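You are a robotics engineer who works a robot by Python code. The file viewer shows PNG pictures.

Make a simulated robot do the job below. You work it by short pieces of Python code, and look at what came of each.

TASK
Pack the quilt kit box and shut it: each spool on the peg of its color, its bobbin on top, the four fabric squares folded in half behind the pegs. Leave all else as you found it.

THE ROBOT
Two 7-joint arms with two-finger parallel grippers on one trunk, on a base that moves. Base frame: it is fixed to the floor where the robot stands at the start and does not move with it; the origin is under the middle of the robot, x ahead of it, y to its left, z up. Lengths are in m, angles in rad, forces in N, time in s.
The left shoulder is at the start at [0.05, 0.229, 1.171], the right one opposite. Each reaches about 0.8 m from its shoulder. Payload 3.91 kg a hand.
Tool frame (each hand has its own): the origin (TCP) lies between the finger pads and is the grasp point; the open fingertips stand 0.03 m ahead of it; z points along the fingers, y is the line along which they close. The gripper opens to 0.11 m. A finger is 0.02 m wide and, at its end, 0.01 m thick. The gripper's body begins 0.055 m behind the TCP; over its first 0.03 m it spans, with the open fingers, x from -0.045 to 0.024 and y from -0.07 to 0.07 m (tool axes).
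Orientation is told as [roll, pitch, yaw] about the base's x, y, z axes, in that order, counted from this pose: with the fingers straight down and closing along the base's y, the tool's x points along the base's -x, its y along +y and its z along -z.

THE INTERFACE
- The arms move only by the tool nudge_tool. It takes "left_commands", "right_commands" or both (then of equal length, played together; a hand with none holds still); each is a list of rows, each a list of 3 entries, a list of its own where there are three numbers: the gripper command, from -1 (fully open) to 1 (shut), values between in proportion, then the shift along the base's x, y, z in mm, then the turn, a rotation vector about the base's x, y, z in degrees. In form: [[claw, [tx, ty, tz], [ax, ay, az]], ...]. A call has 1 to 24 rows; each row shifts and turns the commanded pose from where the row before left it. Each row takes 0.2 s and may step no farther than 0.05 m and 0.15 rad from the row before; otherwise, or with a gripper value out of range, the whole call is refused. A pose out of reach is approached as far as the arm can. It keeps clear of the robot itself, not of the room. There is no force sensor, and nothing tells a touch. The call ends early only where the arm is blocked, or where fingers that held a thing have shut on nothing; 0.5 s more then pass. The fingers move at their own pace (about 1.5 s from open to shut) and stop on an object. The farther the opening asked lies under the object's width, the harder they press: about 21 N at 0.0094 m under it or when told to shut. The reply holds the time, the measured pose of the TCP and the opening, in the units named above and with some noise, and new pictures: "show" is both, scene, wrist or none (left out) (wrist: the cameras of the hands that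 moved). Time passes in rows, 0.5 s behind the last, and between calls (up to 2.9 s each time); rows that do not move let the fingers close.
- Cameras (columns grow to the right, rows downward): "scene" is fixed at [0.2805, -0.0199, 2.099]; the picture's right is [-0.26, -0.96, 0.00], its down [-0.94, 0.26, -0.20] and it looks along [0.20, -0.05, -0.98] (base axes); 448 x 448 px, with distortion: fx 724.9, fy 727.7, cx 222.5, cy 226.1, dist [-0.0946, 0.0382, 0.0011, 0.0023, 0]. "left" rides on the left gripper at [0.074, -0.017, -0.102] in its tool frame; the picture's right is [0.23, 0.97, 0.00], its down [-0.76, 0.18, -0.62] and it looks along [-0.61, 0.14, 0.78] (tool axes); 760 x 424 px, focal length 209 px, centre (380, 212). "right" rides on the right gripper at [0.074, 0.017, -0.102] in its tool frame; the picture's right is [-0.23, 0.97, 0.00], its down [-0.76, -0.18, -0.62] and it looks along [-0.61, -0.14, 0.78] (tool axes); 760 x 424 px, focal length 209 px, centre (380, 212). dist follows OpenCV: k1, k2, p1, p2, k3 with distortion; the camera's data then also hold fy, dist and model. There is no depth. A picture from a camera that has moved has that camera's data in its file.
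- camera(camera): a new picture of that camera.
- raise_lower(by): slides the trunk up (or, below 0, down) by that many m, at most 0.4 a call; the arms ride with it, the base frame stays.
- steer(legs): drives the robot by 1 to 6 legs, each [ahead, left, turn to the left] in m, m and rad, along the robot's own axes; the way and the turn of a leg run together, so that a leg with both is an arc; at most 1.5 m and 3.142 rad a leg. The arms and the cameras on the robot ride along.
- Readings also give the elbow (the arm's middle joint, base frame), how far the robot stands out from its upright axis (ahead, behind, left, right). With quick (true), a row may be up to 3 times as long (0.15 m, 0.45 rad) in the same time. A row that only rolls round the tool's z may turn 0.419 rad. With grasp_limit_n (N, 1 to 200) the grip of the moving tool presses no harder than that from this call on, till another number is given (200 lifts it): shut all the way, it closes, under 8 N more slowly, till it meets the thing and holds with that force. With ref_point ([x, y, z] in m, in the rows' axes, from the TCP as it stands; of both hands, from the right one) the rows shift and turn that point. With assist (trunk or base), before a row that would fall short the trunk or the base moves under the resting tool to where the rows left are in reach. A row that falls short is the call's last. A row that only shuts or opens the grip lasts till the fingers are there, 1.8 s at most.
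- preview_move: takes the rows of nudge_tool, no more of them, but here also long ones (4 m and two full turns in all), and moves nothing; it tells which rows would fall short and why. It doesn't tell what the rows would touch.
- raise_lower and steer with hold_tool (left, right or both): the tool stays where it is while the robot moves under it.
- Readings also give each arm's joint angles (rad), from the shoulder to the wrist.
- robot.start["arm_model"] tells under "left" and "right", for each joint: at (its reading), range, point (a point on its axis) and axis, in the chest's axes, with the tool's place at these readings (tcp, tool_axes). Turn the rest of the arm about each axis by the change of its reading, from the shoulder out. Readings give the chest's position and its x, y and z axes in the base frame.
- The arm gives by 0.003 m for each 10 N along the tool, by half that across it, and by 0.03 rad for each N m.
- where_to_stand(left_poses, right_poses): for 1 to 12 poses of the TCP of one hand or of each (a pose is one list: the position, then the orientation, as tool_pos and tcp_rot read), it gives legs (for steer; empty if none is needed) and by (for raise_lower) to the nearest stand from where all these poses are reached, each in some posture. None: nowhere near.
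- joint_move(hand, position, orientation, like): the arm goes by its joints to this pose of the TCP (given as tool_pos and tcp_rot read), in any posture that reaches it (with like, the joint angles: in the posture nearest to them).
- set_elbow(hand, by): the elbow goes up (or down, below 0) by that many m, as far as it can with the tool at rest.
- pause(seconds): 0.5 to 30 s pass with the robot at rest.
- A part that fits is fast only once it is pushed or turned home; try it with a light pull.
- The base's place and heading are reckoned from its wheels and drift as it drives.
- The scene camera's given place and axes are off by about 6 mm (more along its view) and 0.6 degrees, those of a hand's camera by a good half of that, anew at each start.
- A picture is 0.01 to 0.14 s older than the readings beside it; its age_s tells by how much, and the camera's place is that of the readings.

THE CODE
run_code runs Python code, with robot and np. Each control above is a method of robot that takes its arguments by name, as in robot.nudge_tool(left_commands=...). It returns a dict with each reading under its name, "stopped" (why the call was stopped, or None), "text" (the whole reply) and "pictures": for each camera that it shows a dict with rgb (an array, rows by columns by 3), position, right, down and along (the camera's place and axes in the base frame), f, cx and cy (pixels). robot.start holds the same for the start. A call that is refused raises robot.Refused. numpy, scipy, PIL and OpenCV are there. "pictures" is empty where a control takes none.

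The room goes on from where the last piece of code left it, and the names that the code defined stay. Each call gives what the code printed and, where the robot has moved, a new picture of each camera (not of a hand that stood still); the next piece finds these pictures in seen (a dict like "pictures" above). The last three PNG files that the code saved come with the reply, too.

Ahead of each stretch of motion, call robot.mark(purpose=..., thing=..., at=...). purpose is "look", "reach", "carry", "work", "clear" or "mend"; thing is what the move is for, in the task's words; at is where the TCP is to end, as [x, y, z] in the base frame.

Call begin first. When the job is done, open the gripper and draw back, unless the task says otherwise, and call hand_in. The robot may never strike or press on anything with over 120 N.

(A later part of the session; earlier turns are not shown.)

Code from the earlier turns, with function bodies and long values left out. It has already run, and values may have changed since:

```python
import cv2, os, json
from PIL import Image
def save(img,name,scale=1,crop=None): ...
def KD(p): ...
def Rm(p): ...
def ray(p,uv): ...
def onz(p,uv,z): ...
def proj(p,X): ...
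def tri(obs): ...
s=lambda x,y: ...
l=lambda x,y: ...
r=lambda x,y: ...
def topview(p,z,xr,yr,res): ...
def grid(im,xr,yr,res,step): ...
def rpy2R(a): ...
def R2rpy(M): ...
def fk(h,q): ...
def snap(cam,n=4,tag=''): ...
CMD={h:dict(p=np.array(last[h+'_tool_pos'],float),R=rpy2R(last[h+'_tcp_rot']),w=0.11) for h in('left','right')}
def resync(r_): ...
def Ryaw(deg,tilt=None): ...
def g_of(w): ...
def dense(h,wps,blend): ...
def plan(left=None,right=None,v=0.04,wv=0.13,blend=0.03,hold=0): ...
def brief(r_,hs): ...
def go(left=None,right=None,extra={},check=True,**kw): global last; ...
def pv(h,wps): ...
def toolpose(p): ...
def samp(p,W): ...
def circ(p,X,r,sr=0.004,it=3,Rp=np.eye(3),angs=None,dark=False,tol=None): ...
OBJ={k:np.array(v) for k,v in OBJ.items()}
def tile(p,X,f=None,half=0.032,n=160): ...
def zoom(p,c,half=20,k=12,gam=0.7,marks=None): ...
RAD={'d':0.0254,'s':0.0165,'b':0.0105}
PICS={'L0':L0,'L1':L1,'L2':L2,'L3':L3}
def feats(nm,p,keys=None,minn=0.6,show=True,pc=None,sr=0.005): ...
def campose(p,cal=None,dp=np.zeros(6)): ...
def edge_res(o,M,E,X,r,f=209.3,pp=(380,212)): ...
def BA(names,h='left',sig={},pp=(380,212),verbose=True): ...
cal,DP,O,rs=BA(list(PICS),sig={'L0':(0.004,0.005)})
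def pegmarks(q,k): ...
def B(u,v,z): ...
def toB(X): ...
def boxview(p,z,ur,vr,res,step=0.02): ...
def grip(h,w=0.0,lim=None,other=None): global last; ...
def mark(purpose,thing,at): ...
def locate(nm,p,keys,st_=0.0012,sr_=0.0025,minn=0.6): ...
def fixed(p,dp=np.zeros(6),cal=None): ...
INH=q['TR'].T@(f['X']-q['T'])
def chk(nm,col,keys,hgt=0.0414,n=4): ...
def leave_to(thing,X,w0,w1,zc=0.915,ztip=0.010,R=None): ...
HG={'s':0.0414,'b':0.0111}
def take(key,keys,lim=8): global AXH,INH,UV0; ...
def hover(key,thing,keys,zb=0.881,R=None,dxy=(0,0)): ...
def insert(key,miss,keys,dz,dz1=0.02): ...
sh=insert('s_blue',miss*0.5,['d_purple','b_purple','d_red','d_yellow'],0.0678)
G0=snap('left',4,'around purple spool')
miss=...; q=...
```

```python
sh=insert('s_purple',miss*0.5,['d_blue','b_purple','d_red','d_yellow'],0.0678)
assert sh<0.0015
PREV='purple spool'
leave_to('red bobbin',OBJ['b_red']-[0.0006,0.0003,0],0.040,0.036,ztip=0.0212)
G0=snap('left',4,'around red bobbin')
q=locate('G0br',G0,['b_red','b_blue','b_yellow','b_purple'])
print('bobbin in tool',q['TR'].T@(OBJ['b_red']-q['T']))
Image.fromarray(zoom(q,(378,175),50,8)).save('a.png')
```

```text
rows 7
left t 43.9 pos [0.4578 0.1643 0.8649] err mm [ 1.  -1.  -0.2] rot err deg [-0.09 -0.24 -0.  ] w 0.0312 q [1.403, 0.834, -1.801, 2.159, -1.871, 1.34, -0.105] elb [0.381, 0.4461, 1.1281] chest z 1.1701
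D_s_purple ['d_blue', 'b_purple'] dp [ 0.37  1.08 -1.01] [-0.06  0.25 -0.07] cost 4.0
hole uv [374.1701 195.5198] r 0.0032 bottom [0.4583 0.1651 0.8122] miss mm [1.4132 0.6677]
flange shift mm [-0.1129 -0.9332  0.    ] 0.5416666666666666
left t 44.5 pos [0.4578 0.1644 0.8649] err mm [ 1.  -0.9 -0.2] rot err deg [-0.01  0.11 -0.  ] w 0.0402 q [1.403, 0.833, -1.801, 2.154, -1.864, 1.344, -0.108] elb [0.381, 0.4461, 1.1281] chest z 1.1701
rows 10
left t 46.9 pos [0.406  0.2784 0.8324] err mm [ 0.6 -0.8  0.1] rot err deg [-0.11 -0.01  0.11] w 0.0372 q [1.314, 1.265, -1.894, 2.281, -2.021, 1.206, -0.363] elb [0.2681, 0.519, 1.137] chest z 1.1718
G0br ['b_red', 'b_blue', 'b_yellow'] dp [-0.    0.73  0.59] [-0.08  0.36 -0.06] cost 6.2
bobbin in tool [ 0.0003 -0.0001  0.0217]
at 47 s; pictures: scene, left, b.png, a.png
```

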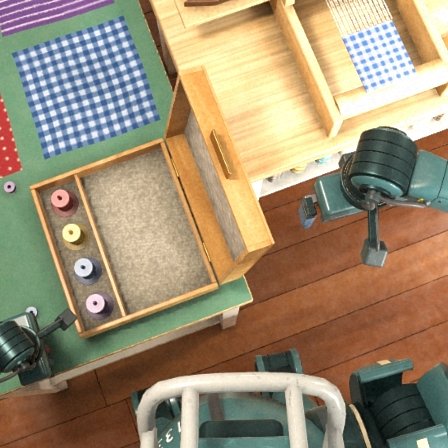

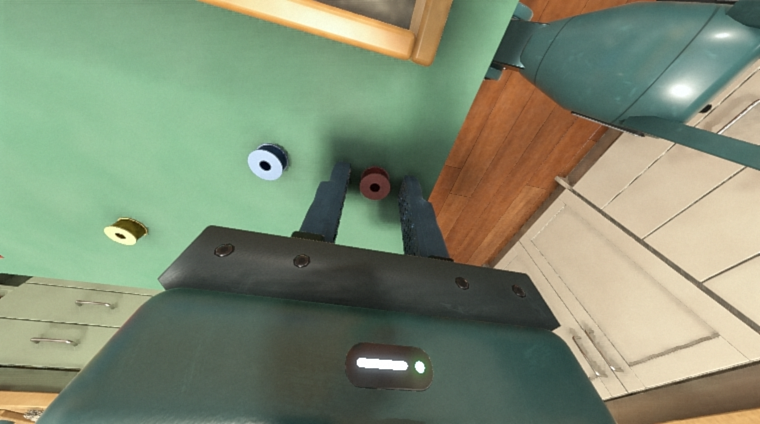

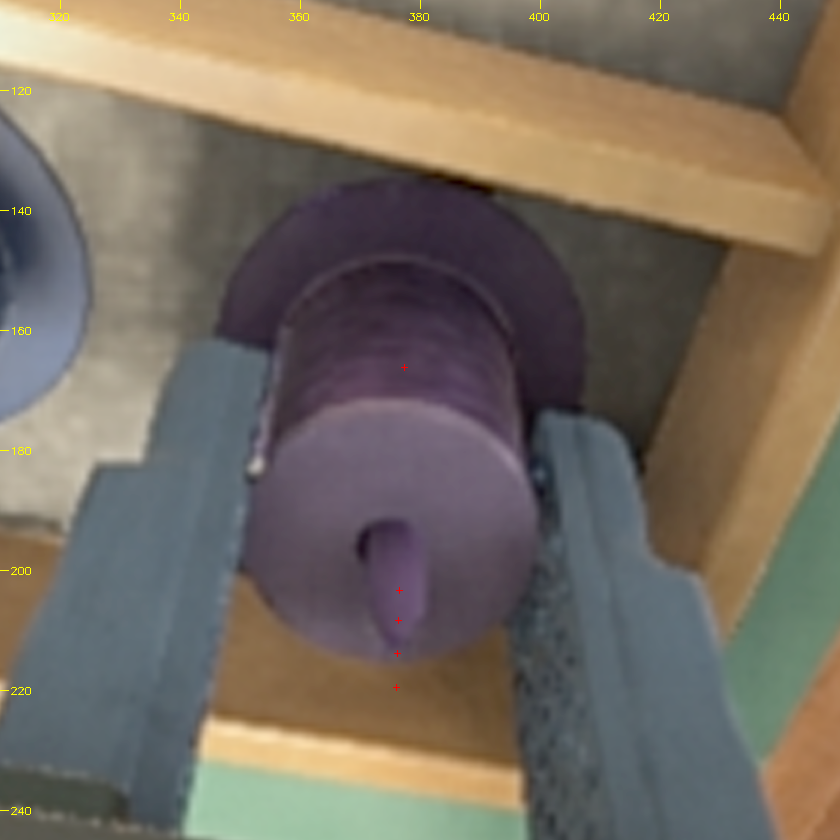

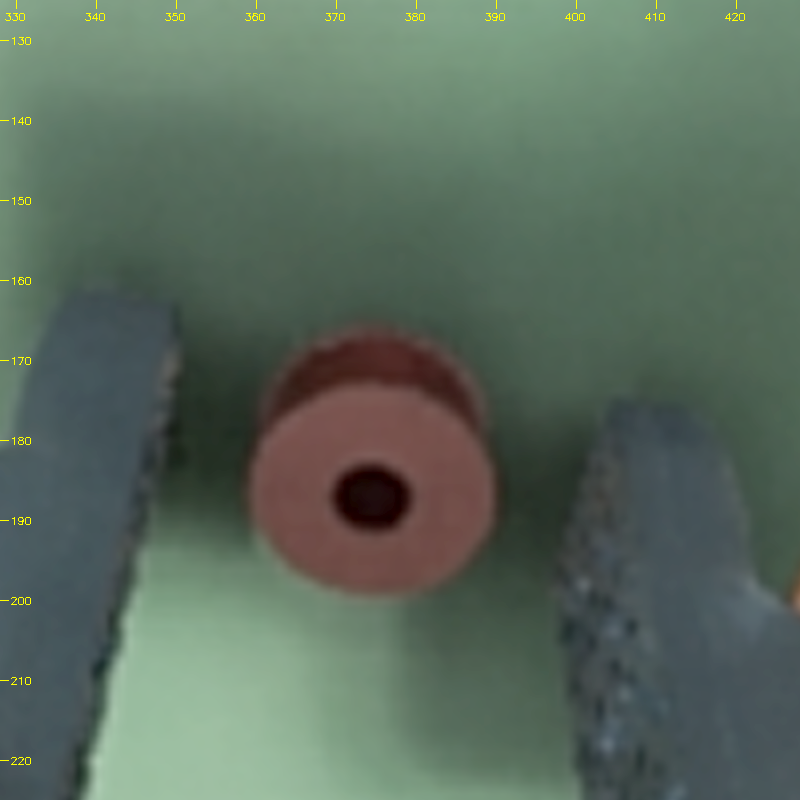

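```python
take('b_red',['b_blue','b_yellow'],lim=7)
q,miss,e=hover('b_red','red bobbin',['d_red','d_yellow','d_blue','d_purple','b_purple','b_blue'],dxy=(0.0,0.0003))
```

```text
left t 48.7 pos [0.406  0.2784 0.8321] err mm [ 0.6 -0.8 -0.2] rot err deg [-0.11 -0.01  0.11] w 0.0195 q [1.312, 1.265, -1.894, 2.281, -2.023, 1.204, -0.361] elb [0.2681, 0.519, 1.137] chest z 1.1718
G_b_red ['b_blue', 'b_yellow'] dp [ 0.2   0.79 -0.2 ] [-0.12  0.18 -0.01] cost 3.7
uv [374.9748 187.66  ] r 0.0036 in hand [0.0005 0.0002 0.0207] [-0.0025 -0.0045  1.    ]
rows 11
left t 51.4 pos [0.6535 0.1828 0.913 ] err mm [ 0.9 -0.9  0.2] rot err deg [ 0.16  0.13 -0.  ] w 0.0195 q [1.52, 0.571, -1.702, 1.363, -1.581, 1.41, -0.679] elb [0.4329, 0.38, 1.152] chest z 1.1684
H_b_red ['d_blue', 'd_purple', 'b_purple', 'b_blue'] dp [-0.81  0.28  0.75] [-0.13 -0.15 -0.16] cost 10.6
hole uv [375.0816 187.6637] r 0.0035 bottom [0.6527 0.1834 0.882 ] miss mm [0.2058 0.552 ]
at 51 s; pictures: scene, left, b.png, a.png
```

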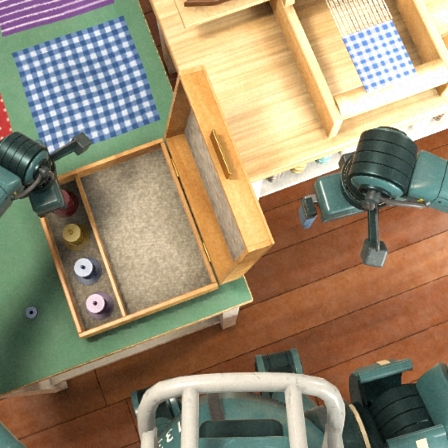

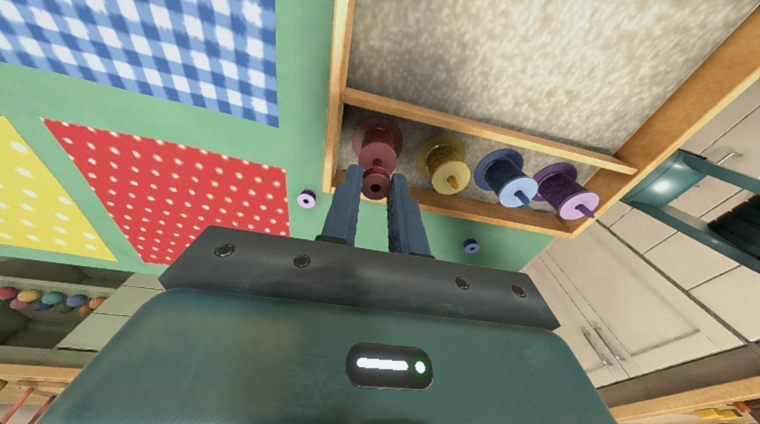

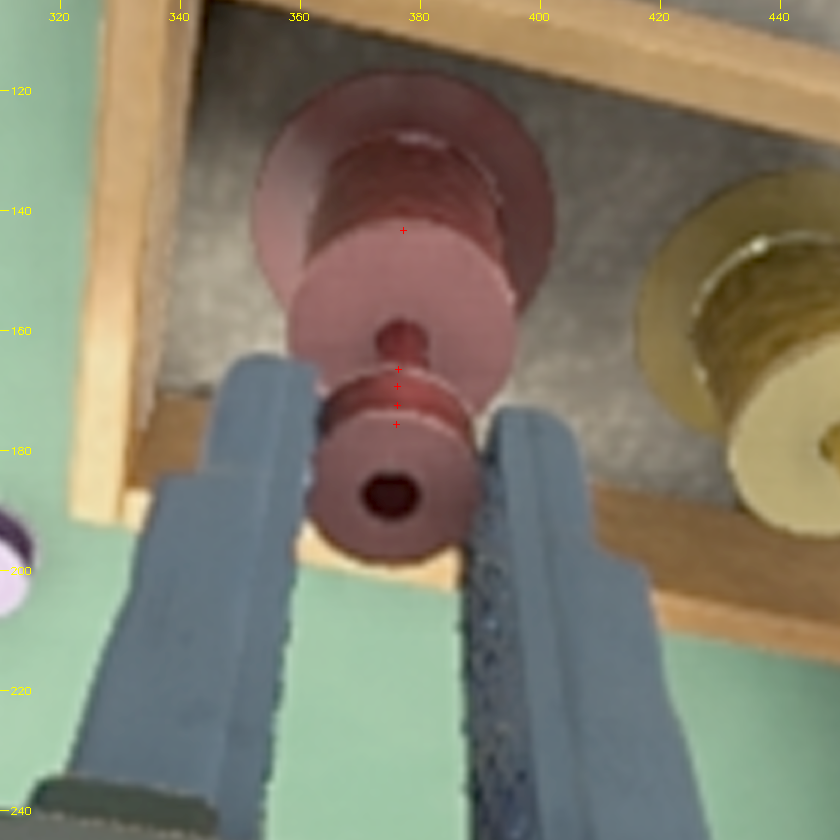

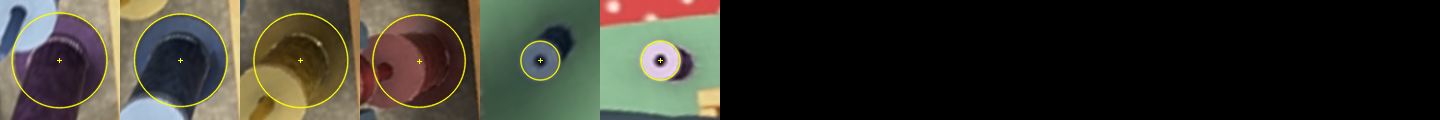

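```python
def insertb(key,miss,keys,dz):
    p0=CMD['left']['p'].copy(); c=np.r_[-miss,0]*0.7
    go(left=[dict(p=p0+c+[0,0,-0.006],v=0.008),dict(p=p0+c+[0,0,-dz],v=0.008)],blend=0)
    q,m=chk('D_'+key,key[2:],keys,HG[key[0]],3)
    f=circ(q,q['T']+q['TR']@INH,RAD[key[0]],sr=0.003); d=f['X']-q['T']-q['TR']@INH; print('flange shift mm',d*1000,f['n'])
    return np.linalg.norm(d)
sh=insertb('b_red',miss,['d_blue','d_purple','b_purple','b_blue'],0.0268)
```

```text
rows 5
left t 52.6 pos [0.6531 0.1827 0.8867] err mm [ 0.6 -0.6  0.7] rot err deg [ 0.11  0.01 -0.  ] w 0.0195 q [1.475, 0.56, -1.716, 1.342, -1.607, 1.365, -0.682] elb [0.4329, 0.3768, 1.139] chest z 1.1684
D_b_red ['d_blue', 'd_purple', 'b_purple', 'b_blue'] dp [-0.81  0.27  0.36] [-0.1  -0.19 -0.18] cost 16.4
hole uv [375.039  187.8176] r 0.0037 bottom [0.6523 0.1833 0.8554] miss mm [-0.1594  0.4589]
flange shift mm [-0.3854 -0.3059  0.    ] 0.6527777777777778
at 53 s; pictures: scene, left, b.png
```

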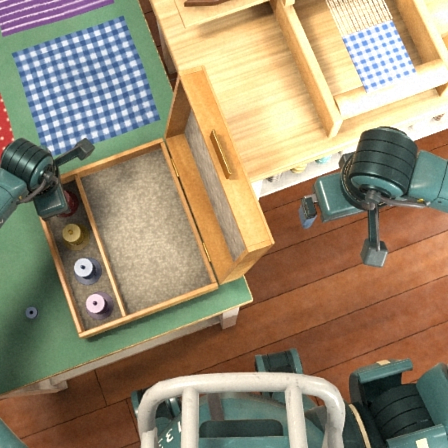

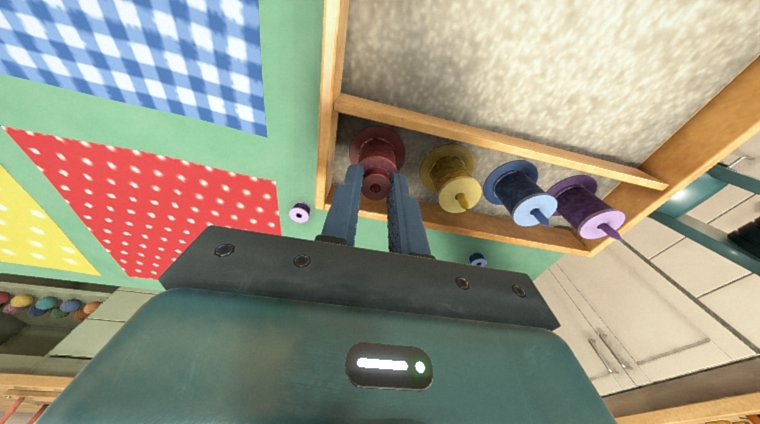

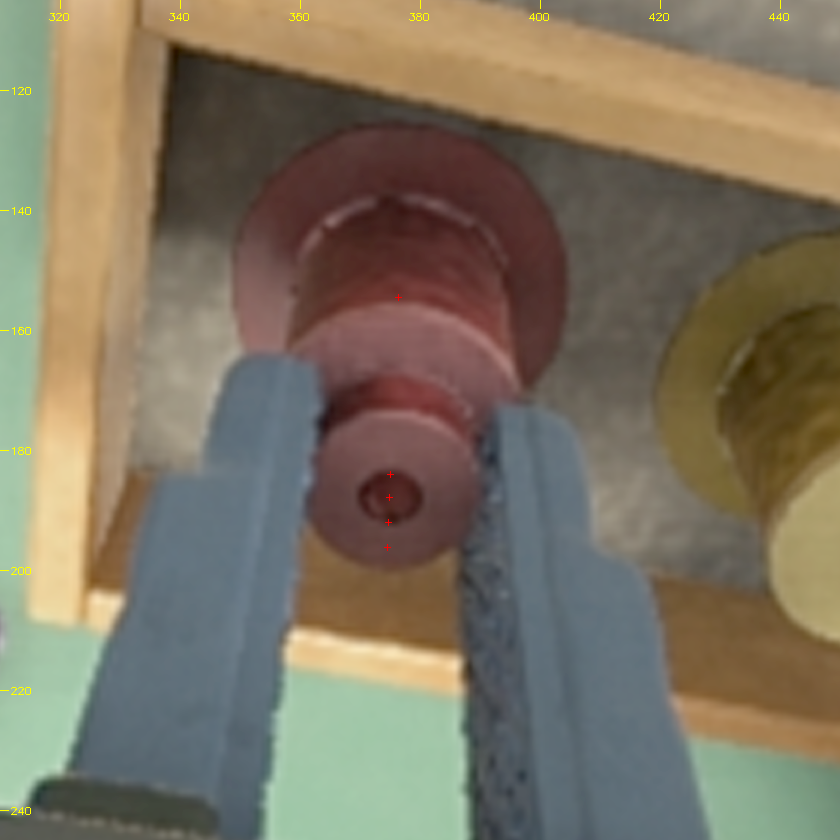

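```python
RAD['t']=RAD['s']
qq=fixed(PICS['H_b_red'],DP['H_b_red'])
for c in('red','yellow','blue','purple'):
    f=circ(qq,OBJ['d_'+c]+[0,0,0.0414],RAD['s'],sr=0.003); print(c,(f['X']-OBJ['d_'+c])*1000,f['r'],f['n']); OBJ['t_'+c]=f['X']
PREV='red bobbin'
leave_to('purple bobbin',OBJ['b_purple']-[0.0003,0.0,0],0.030,0.032,ztip=0.0215)
G0=snap('left',4,'around purple bobbin')
q=locate('G0bp',G0,['b_blue','b_yellow','b_purple'])
print('bobbin in tool',q['TR'].T@(OBJ['b_purple']-q['T']))
Image.fromarray(zoom(q,(378,175),50,8)).save('a.png')
```

```text
red [-0.1822 -0.7347 41.4   ] 0.016025676246329525 0.5694444444444444
yellow [-0.9762  0.6779 41.4   ] 0.016025162135155795 0.7777777777777778
blue [-1.1331  0.503  41.4   ] 0.01606106186754172 0.9305555555555556
purple [-1.6684  0.9593 41.4   ] 0.01603284160145022 0.9444444444444444
left t 53.1 pos [0.6531 0.1827 0.8864] err mm [ 0.6 -0.6  0.4] rot err deg [ 0.11  0.01 -0.  ] w 0.0304 q [1.475, 0.56, -1.716, 1.342, -1.607, 1.363, -0.682] elb [0.4329, 0.3768, 1.139] chest z 1.1684
rows 9
left t 55.4 pos [0.7123 0.2763 0.8324] err mm [ 0.4 -0.3 -0.2] rot err deg [-0.14  0.22  0.11] w 0.0304 q [1.356, 0.497, -1.681, 0.848, -1.571, 1.29, -1.115] elb [0.4369, 0.3599, 1.1061] chest z 1.1684
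G0bp ['b_blue', 'b_purple'] dp [-0.33  1.41  0.4 ] [ 0.   -0.13 -0.01] cost 3.6
bobbin in tool [0.0017 0.0004 0.0221]
at 55 s; pictures: scene, left, a.png
```

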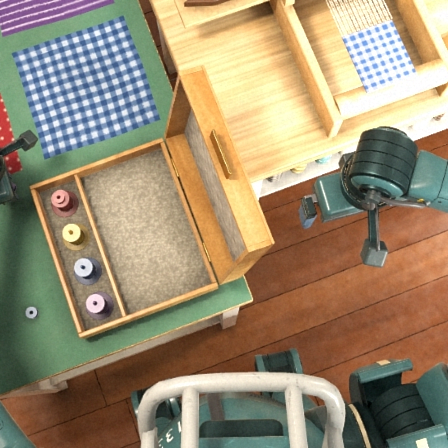

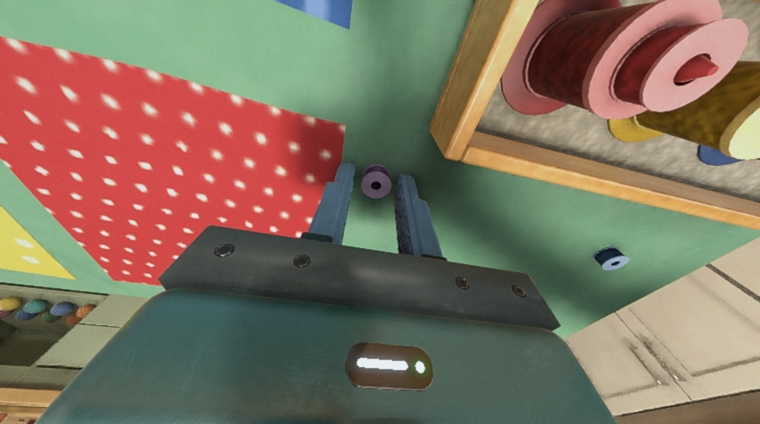

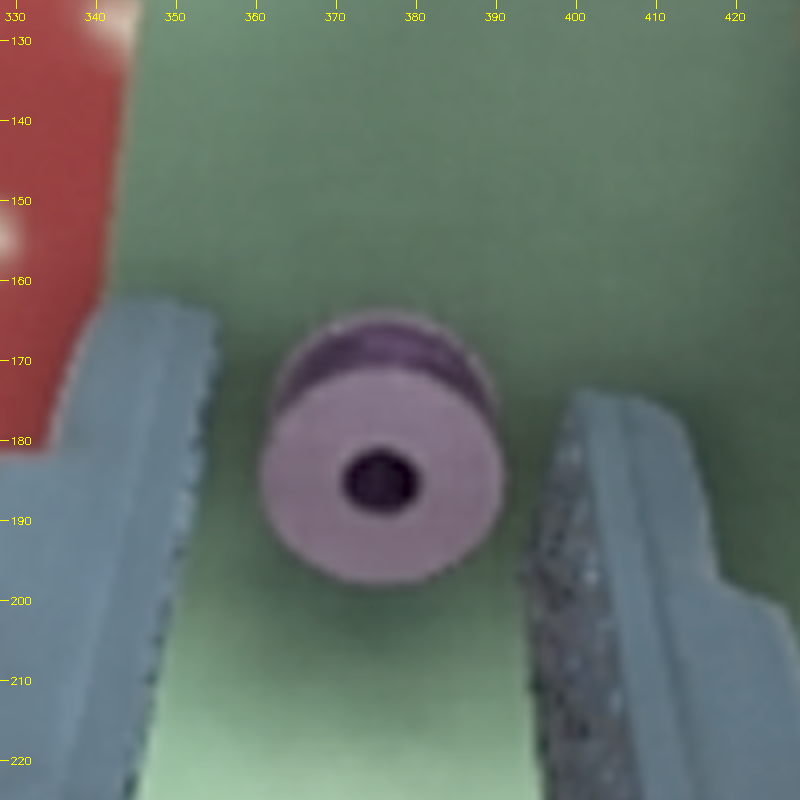

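```python
for c in('red','yellow','blue','purple'):
    f=circ(qq,OBJ['d_'+c]+[0,0,0.0424],RAD['s'],sr=0.003); OBJ['t_'+c]=f['X']; print(c,(f['X']-OBJ['d_'+c])*1000)
take('b_purple',['b_blue'],lim=7)
q,miss,e=hover('b_purple','purple bobbin',['d_red','d_yellow','d_blue','d_purple','t_yellow','t_blue','t_purple','b_blue'],dxy=(-0.0006,0.0))
```

```text
red [-0.0602 -1.1833 42.4   ]
yellow [-0.438   0.2594 42.4   ]
blue [-0.1872  0.1247 42.4   ]
purple [-0.3123  0.6163 42.4   ]
left t 56.6 pos [0.7123 0.2762 0.8322] err mm [ 0.4 -0.4 -0.4] rot err deg [-0.14  0.22 -0.  ] w 0.0197 q [1.356, 0.497, -1.681, 0.848, -1.571, 1.29, -1.115] elb [0.4369, 0.3599, 1.1061] chest z 1.1683
G_b_purple ['b_blue'] dp [0.28 1.25 0.04] [-0.   -0.01 -0.06] cost 1.9
uv [375.3451 185.5086] r 0.0035 in hand [0.0017 0.0002 0.0216] [-0.001 -0.003  1.   ]
rows 11
left t 59.2 pos [0.4566 0.1649 0.9139] err mm [ 0.3 -1.2  0.2] rot err deg [ 0.07 -0.11 -0.  ] w 0.0197 q [1.508, 0.857, -1.749, 2.213, -1.744, 1.417, -0.101] elb [0.3789, 0.4509, 1.153] chest z 1.1705
H_b_purple ['d_red', 'd_blue', 'd_purple', 't_yellow', 't_blue', 't_purple'] dp [-0.86  0.9  -0.74] [-0.38 -0.08 -0.29] cost 37.5
hole uv [375.3707 185.475 ] r 0.0034 bottom [0.4558 0.1647 0.8806] miss mm [-1.1179  0.261 ]
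at 59 s; pictures: scene, left, b.png, a.png
```

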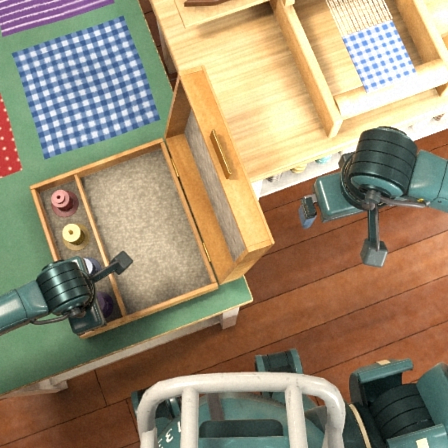

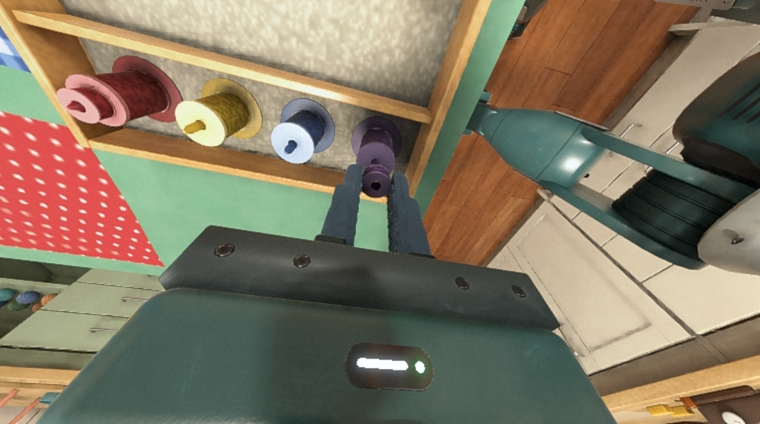

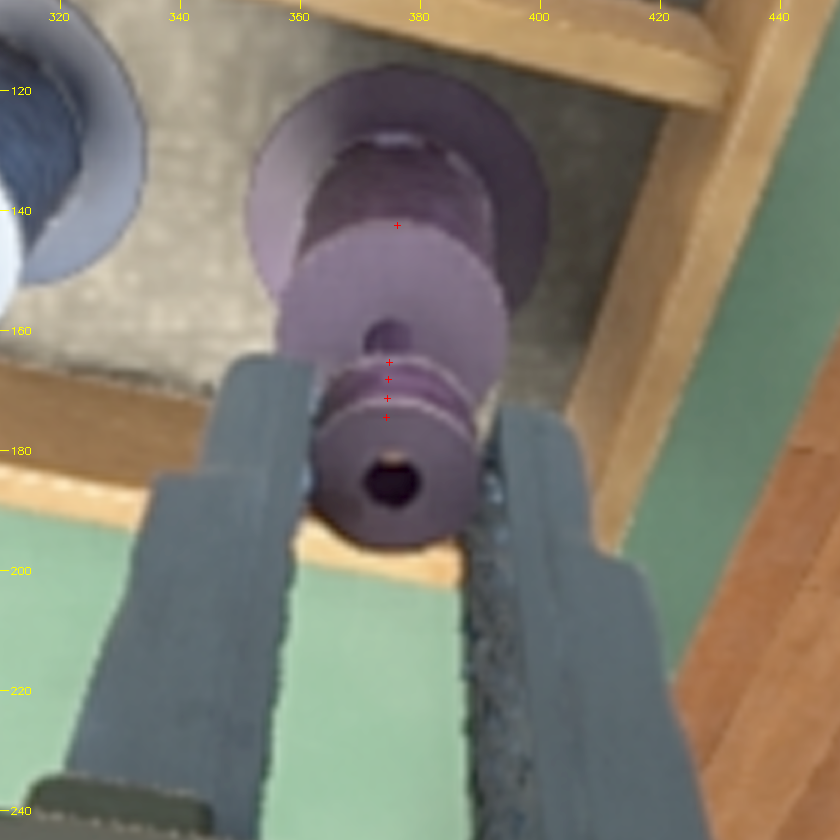

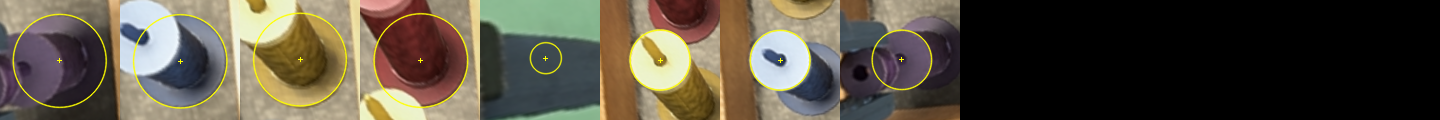

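```python
sh=insertb('b_purple',miss*1.1,['d_blue','t_yellow','t_blue','d_red'],0.0252)
```

```text
rows 5
left t 60.5 pos [0.4575 0.1648 0.8885] err mm [ 0.3 -1.1 -0. ] rot err deg [ 0.07 -0.11 -0.  ] w 0.0197 q [1.456, 0.845, -1.778, 2.185, -1.81, 1.379, -0.105] elb [0.3799, 0.448, 1.1411] chest z 1.1705
D_b_purple ['d_blue', 't_yellow', 't_blue'] dp [-0.54  0.56 -1.04] [ 0.01 -0.1  -0.1 ] cost 12.8
hole uv [375.339  185.4765] r 0.0035 bottom [0.4572 0.1645 0.8548] miss mm [0.2669 0.0437]
flange shift mm [-0.0554 -0.3164 -0.    ] 0.6805555555555556
at 61 s; pictures: scene, left, b.png
```

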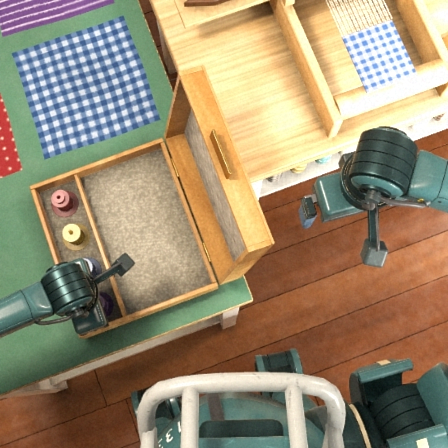

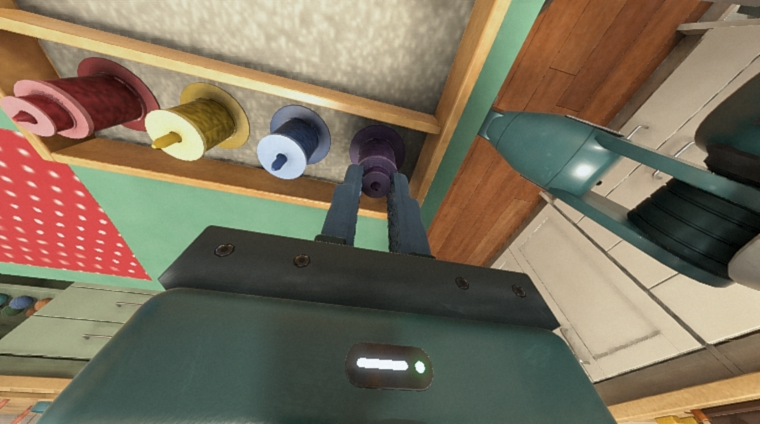

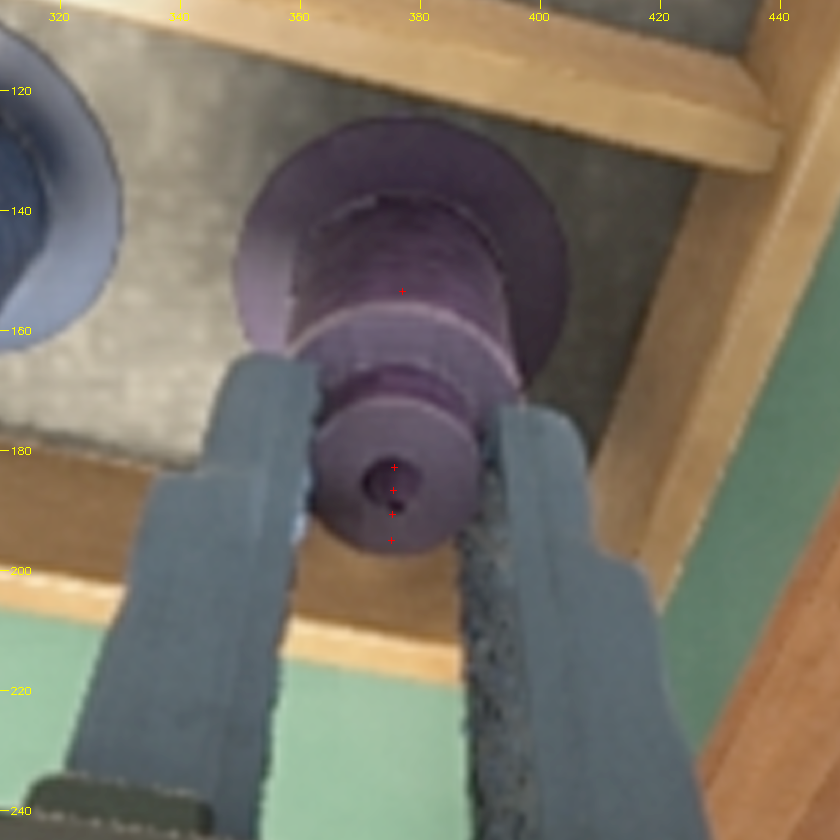

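```python
PREV='purple bobbin'
leave_to('blue bobbin',OBJ['b_blue']-[0.0006,0.0001,0],0.030,0.034,ztip=0.0212)
G0=snap('left',4,'around blue bobbin')
q=locate('G0bb',G0,['b_blue','b_yellow'])
d=q['TR'].T@(OBJ['b_blue']-q['T']); print('bobbin in tool',d); assert abs(d[0])<0.003 and abs(d[1])<0.002
take('b_blue',['b_yellow'],lim=7)
q,miss,e=hover('b_blue','blue bobbin',['d_red','d_yellow','d_blue','d_purple','t_yellow','t_blue'],dxy=(0,0.0003))
```

```text
left t 61.1 pos [0.4576 0.1648 0.8884] err mm [ 0.4 -1.1 -0.1] rot err deg [ 0.07 -0.11 -0.  ] w 0.0297 q [1.454, 0.845, -1.778, 2.185, -1.81, 1.379, -0.105] elb [0.3799, 0.448, 1.1411] chest z 1.1705
rows 9
left t 63.3 pos [0.4764 0.2849 0.8316] err mm [ 0.4 -0.8 -0.7] rot err deg [ 0.  0. -0.] w 0.0328 q [1.361, 1.141, -1.847, 2.042, -1.876, 1.203, -0.506] elb [0.304, 0.5029, 1.1348] chest z 1.1708
G0bb ['b_blue'] dp [0.14 0.59 0.31] [-0.01 -0.    0.  ] cost 1.3
bobbin in tool [ 0.0002 -0.0001  0.021 ]
left t 64.9 pos [0.4763 0.2845 0.8328] err mm [ 0.3 -1.2  0.5] rot err deg [ 0.  0. -0.] w 0.0195 q [1.363, 1.143, -1.845, 2.046, -1.874, 1.206, -0.506] elb [0.304, 0.5029, 1.1348] chest z 1.1708
G_b_blue [] dp [0. 0. 0.] [0. 0. 0.] cost 0.0
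uv [374.8999 187.3928] r 0.0035 in hand [0.0001 0.0002 0.0217] [ 0.0001 -0.0003  1.    ]
rows 7
left t 66.7 pos [0.5235 0.1696 0.9138] err mm [ 1.1 -1.4 -0. ] rot err deg [ 0.06  0.01 -0.  ] w 0.0195 q [1.515, 0.791, -1.721, 1.962, -1.681, 1.412, -0.293] elb [0.3931, 0.4361, 1.154] chest z 1.1696
H_b_blue ['d_red', 'd_yellow', 'd_blue', 'd_purple', 't_yellow'] dp [-0.83 -0.01 -0.11] [-0.02 -0.11 -0.15] cost 19.5
hole uv [374.9492 187.438 ] r 0.0035 bottom [0.5224 0.1702 0.8808] miss mm [ 0.2546 -0.3068]
at 67 s; pictures: scene, left, b.png, a.png
```

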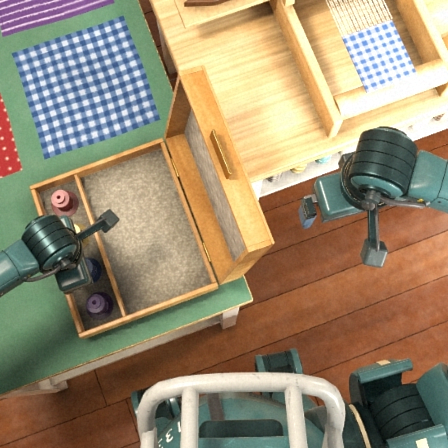

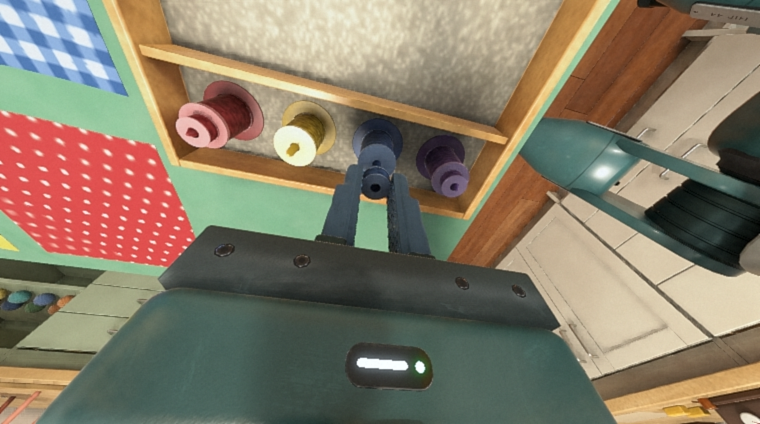

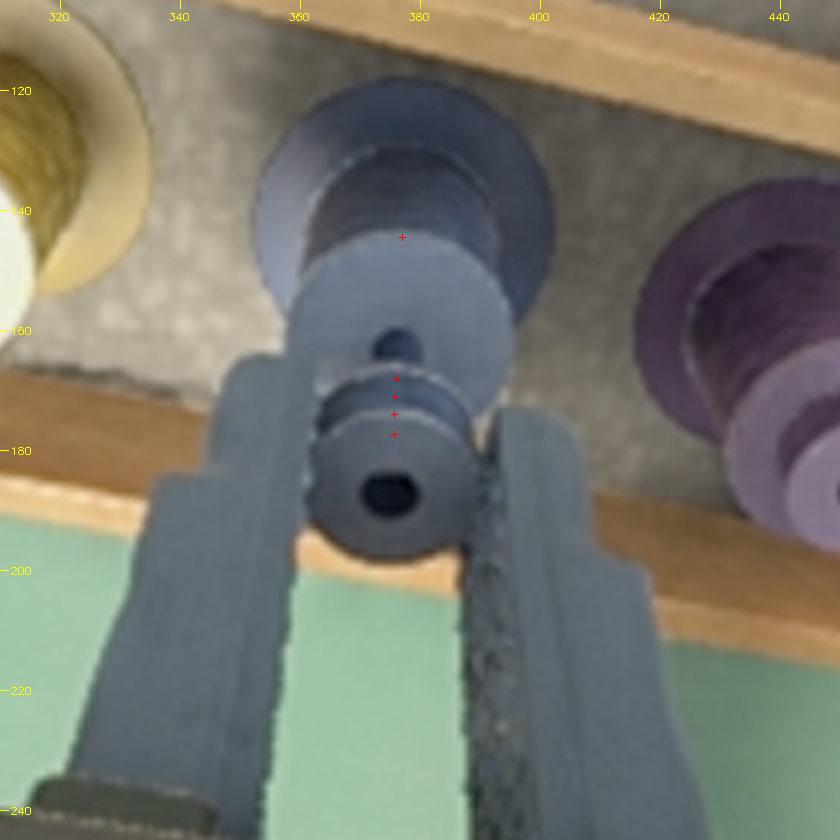

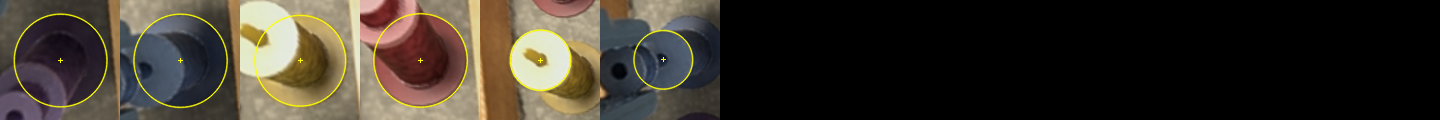

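```python
sh=insertb('b_blue',miss,['d_purple','t_yellow','d_red'],0.0254)
import shutil; shutil.copy('b.png','c.png')
assert sh<0.0012
PREV='blue bobbin'
leave_to('yellow bobbin',OBJ['b_yellow']-[0.0008,0.0004,0],0.030,0.034,ztip=0.0212)
G0=snap('left',4,'around yellow bobbin')
q=locate('G0by',G0,['b_yellow'])
d=q['TR'].T@(OBJ['b_yellow']-q['T']); print('bobbin in tool',d); assert abs(d[0])<0.003 and abs(d[1])<0.002
take('b_yellow',['b_yellow'],lim=7)
q,miss,e=hover('b_yellow','yellow bobbin',['d_red','d_yellow','d_blue','d_purple'],dxy=(-0.0003,0.0003))
os.utime('c.png')
```

```text
rows 5
left t 68.0 pos [0.5226 0.1701 0.8887] err mm [ 0.4 -1.1  0.3] rot err deg [ 0.    0.   -0.12] w 0.0195 q [1.468, 0.784, -1.745, 1.944, -1.733, 1.37, -0.293] elb [0.394, 0.4339, 1.1419] chest z 1.1696
D_b_blue ['d_purple', 't_yellow', 'd_red'] dp [-0.68  0.28 -0.16] [-0.01 -0.08 -0.18] cost 7.7
hole uv [374.9446 187.4552] r 0.0036 bottom [0.5216 0.1709 0.8558] miss mm [-0.5662  0.4   ]
flange shift mm [-0.0846 -0.37   -0.    ] 0.6805555555555556
left t 68.6 pos [0.5226 0.1703 0.8887] err mm [ 0.4 -0.9  0.3] rot err deg [ 0.  0. -0.] w 0.0304 q [1.468, 0.784, -1.745, 1.944, -1.733, 1.37, -0.293] elb [0.394, 0.4339, 1.1419] chest z 1.1696
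rows 12
left t 71.4 pos [0.5881 0.3869 0.8318] err mm [ 0.3 -1.1 -0.5] rot err deg [-0.01  0.11 -0.12] w 0.0335 q [1.381, 1.051, -1.778, 1.473, -1.632, 1.192, -1.035] elb [0.3289, 0.489, 1.1341] chest z 1.1704
G0by ['b_yellow'] dp [0.27 1.26 0.21] [-0. -0.  0.] cost 1.5
bobbin in tool [ 0.0006 -0.0002  0.0209]
left t 72.8 pos [0.5883 0.3869 0.8326] err mm [ 0.5 -1.1  0.3] rot err deg [-0.01  0.11 -0.12] w 0.0195 q [1.382, 1.052, -1.778, 1.475, -1.632, 1.194, -1.033] elb [0.3289, 0.489, 1.1341] chest z 1.1704
G_b_yellow ['b_yellow'] dp [0.43 1.42 0.01] [-0.01 -0.    0.  ] cost 1.5
uv [374.9185 187.1828] r 0.0035 in hand [0.0003 0.0002 0.0216] [ 0.0001 -0.0012  1.    ]
rows 9
left t 75.0 pos [0.5877 0.1764 0.9142] err mm [ 0.4 -1.   0.5] rot err deg [-0.12  0.1  -0.12] w 0.0195 q [1.539, 0.7, -1.728, 1.695, -1.614, 1.396, -0.48] elb [0.411, 0.4141, 1.1571] chest z 1.1677
H_b_yellow ['d_red', 'd_blue', 'd_purple'] dp [-0.18  0.18  0.28] [-0.03  0.15 -0.02] cost 5.3
hole uv [374.9882 187.1327] r 0.0036 bottom [0.5871 0.1767 0.8818] miss mm [-0.3403 -0.1395]
at 75 s; pictures: scene, left, b.png, a.png, c.png
```

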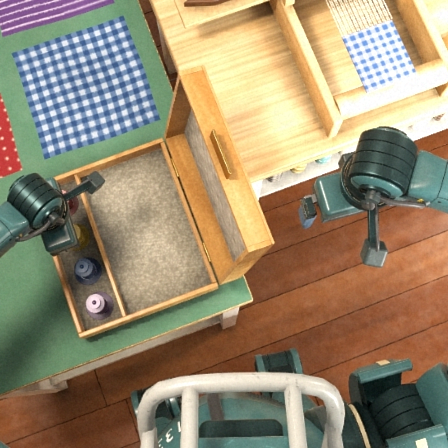

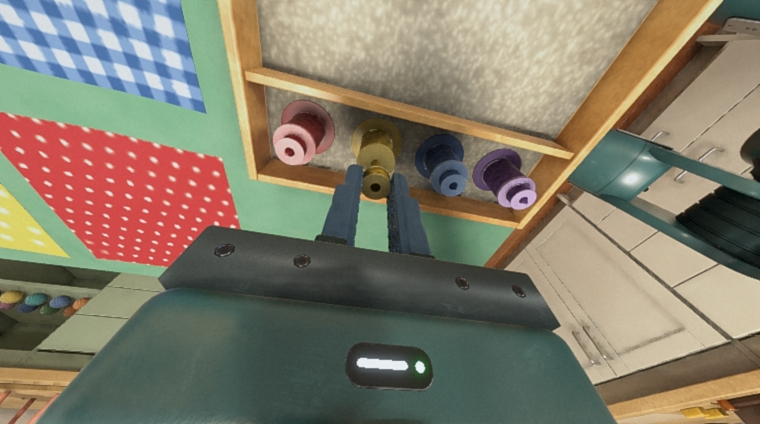

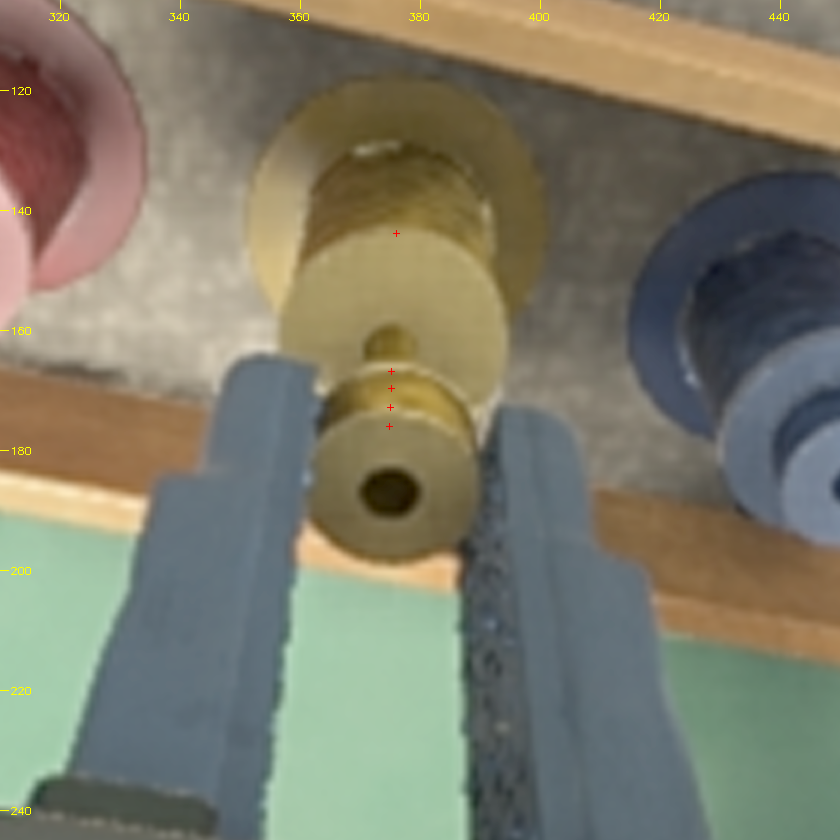

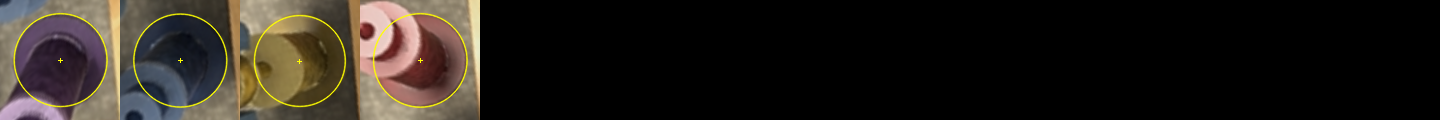

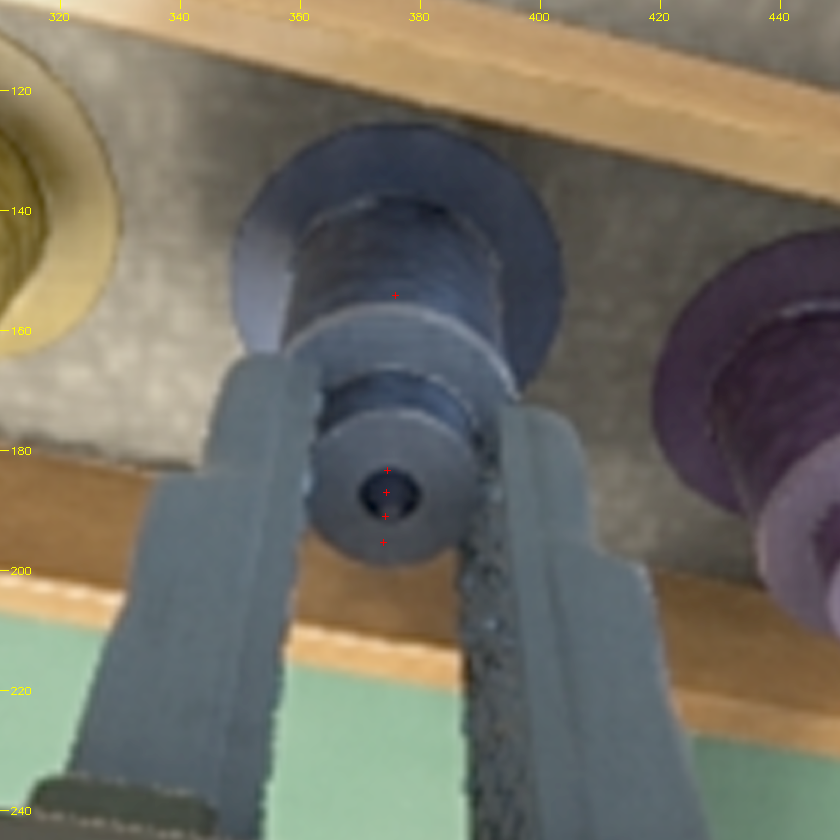

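```python
sh=insertb('b_yellow',miss,['d_purple','d_blue','d_red'],0.0262)
assert sh<0.0012
p0=CMD['left']['p']; mark('clear','yellow bobbin',[p0[0],p0[1],0.97]); grip('left',0.032)
xr,yr=(-1.2,2.2),(-0.6,2.0)
ps=[fixed(PICS[n],DP.get(n,np.zeros(6))) for n in('G0br','H_s_purple','G0p')]
Image.fromarray(np.hstack([grid(topview(p,0.0,xr,yr,0.004),xr,yr,0.004,0.2) for p in ps])).save('a.png')
save(PICS['H_s_purple']['rgb'],'c.png',3.5,(400,0,760,300))
```

```text
rows 5
left t 76.3 pos [0.5875 0.1766 0.8879] err mm [-0.  -0.9  0.4] rot err deg [-0.24  0.09 -0.12] w 0.0195 q [1.492, 0.691, -1.747, 1.672, -1.653, 1.351, -0.483] elb [0.4121, 0.412, 1.1449] chest z 1.1677
D_b_yellow ['d_purple', 'd_blue', 'd_red'] dp [-0.25  0.39  0.22] [-0.05  0.11 -0.08] cost 5.2
hole uv [374.9633 187.1956] r 0.0037 bottom [0.587  0.1773 0.8556] miss mm [-0.3808  0.446 ]
flange shift mm [ 0.0545 -0.2649  0.    ] 0.5694444444444444
left t 76.9 pos [0.5875 0.1766 0.8878] err mm [-0.  -0.9  0.3] rot err deg [-0.12  0.1  -0.12] w 0.0323 q [1.492, 0.691, -1.747, 1.672, -1.655, 1.351, -0.483] elb [0.4121, 0.412, 1.1449] chest z 1.1676
at 77 s; pictures: scene, left, b.png, a.png, c.png
```

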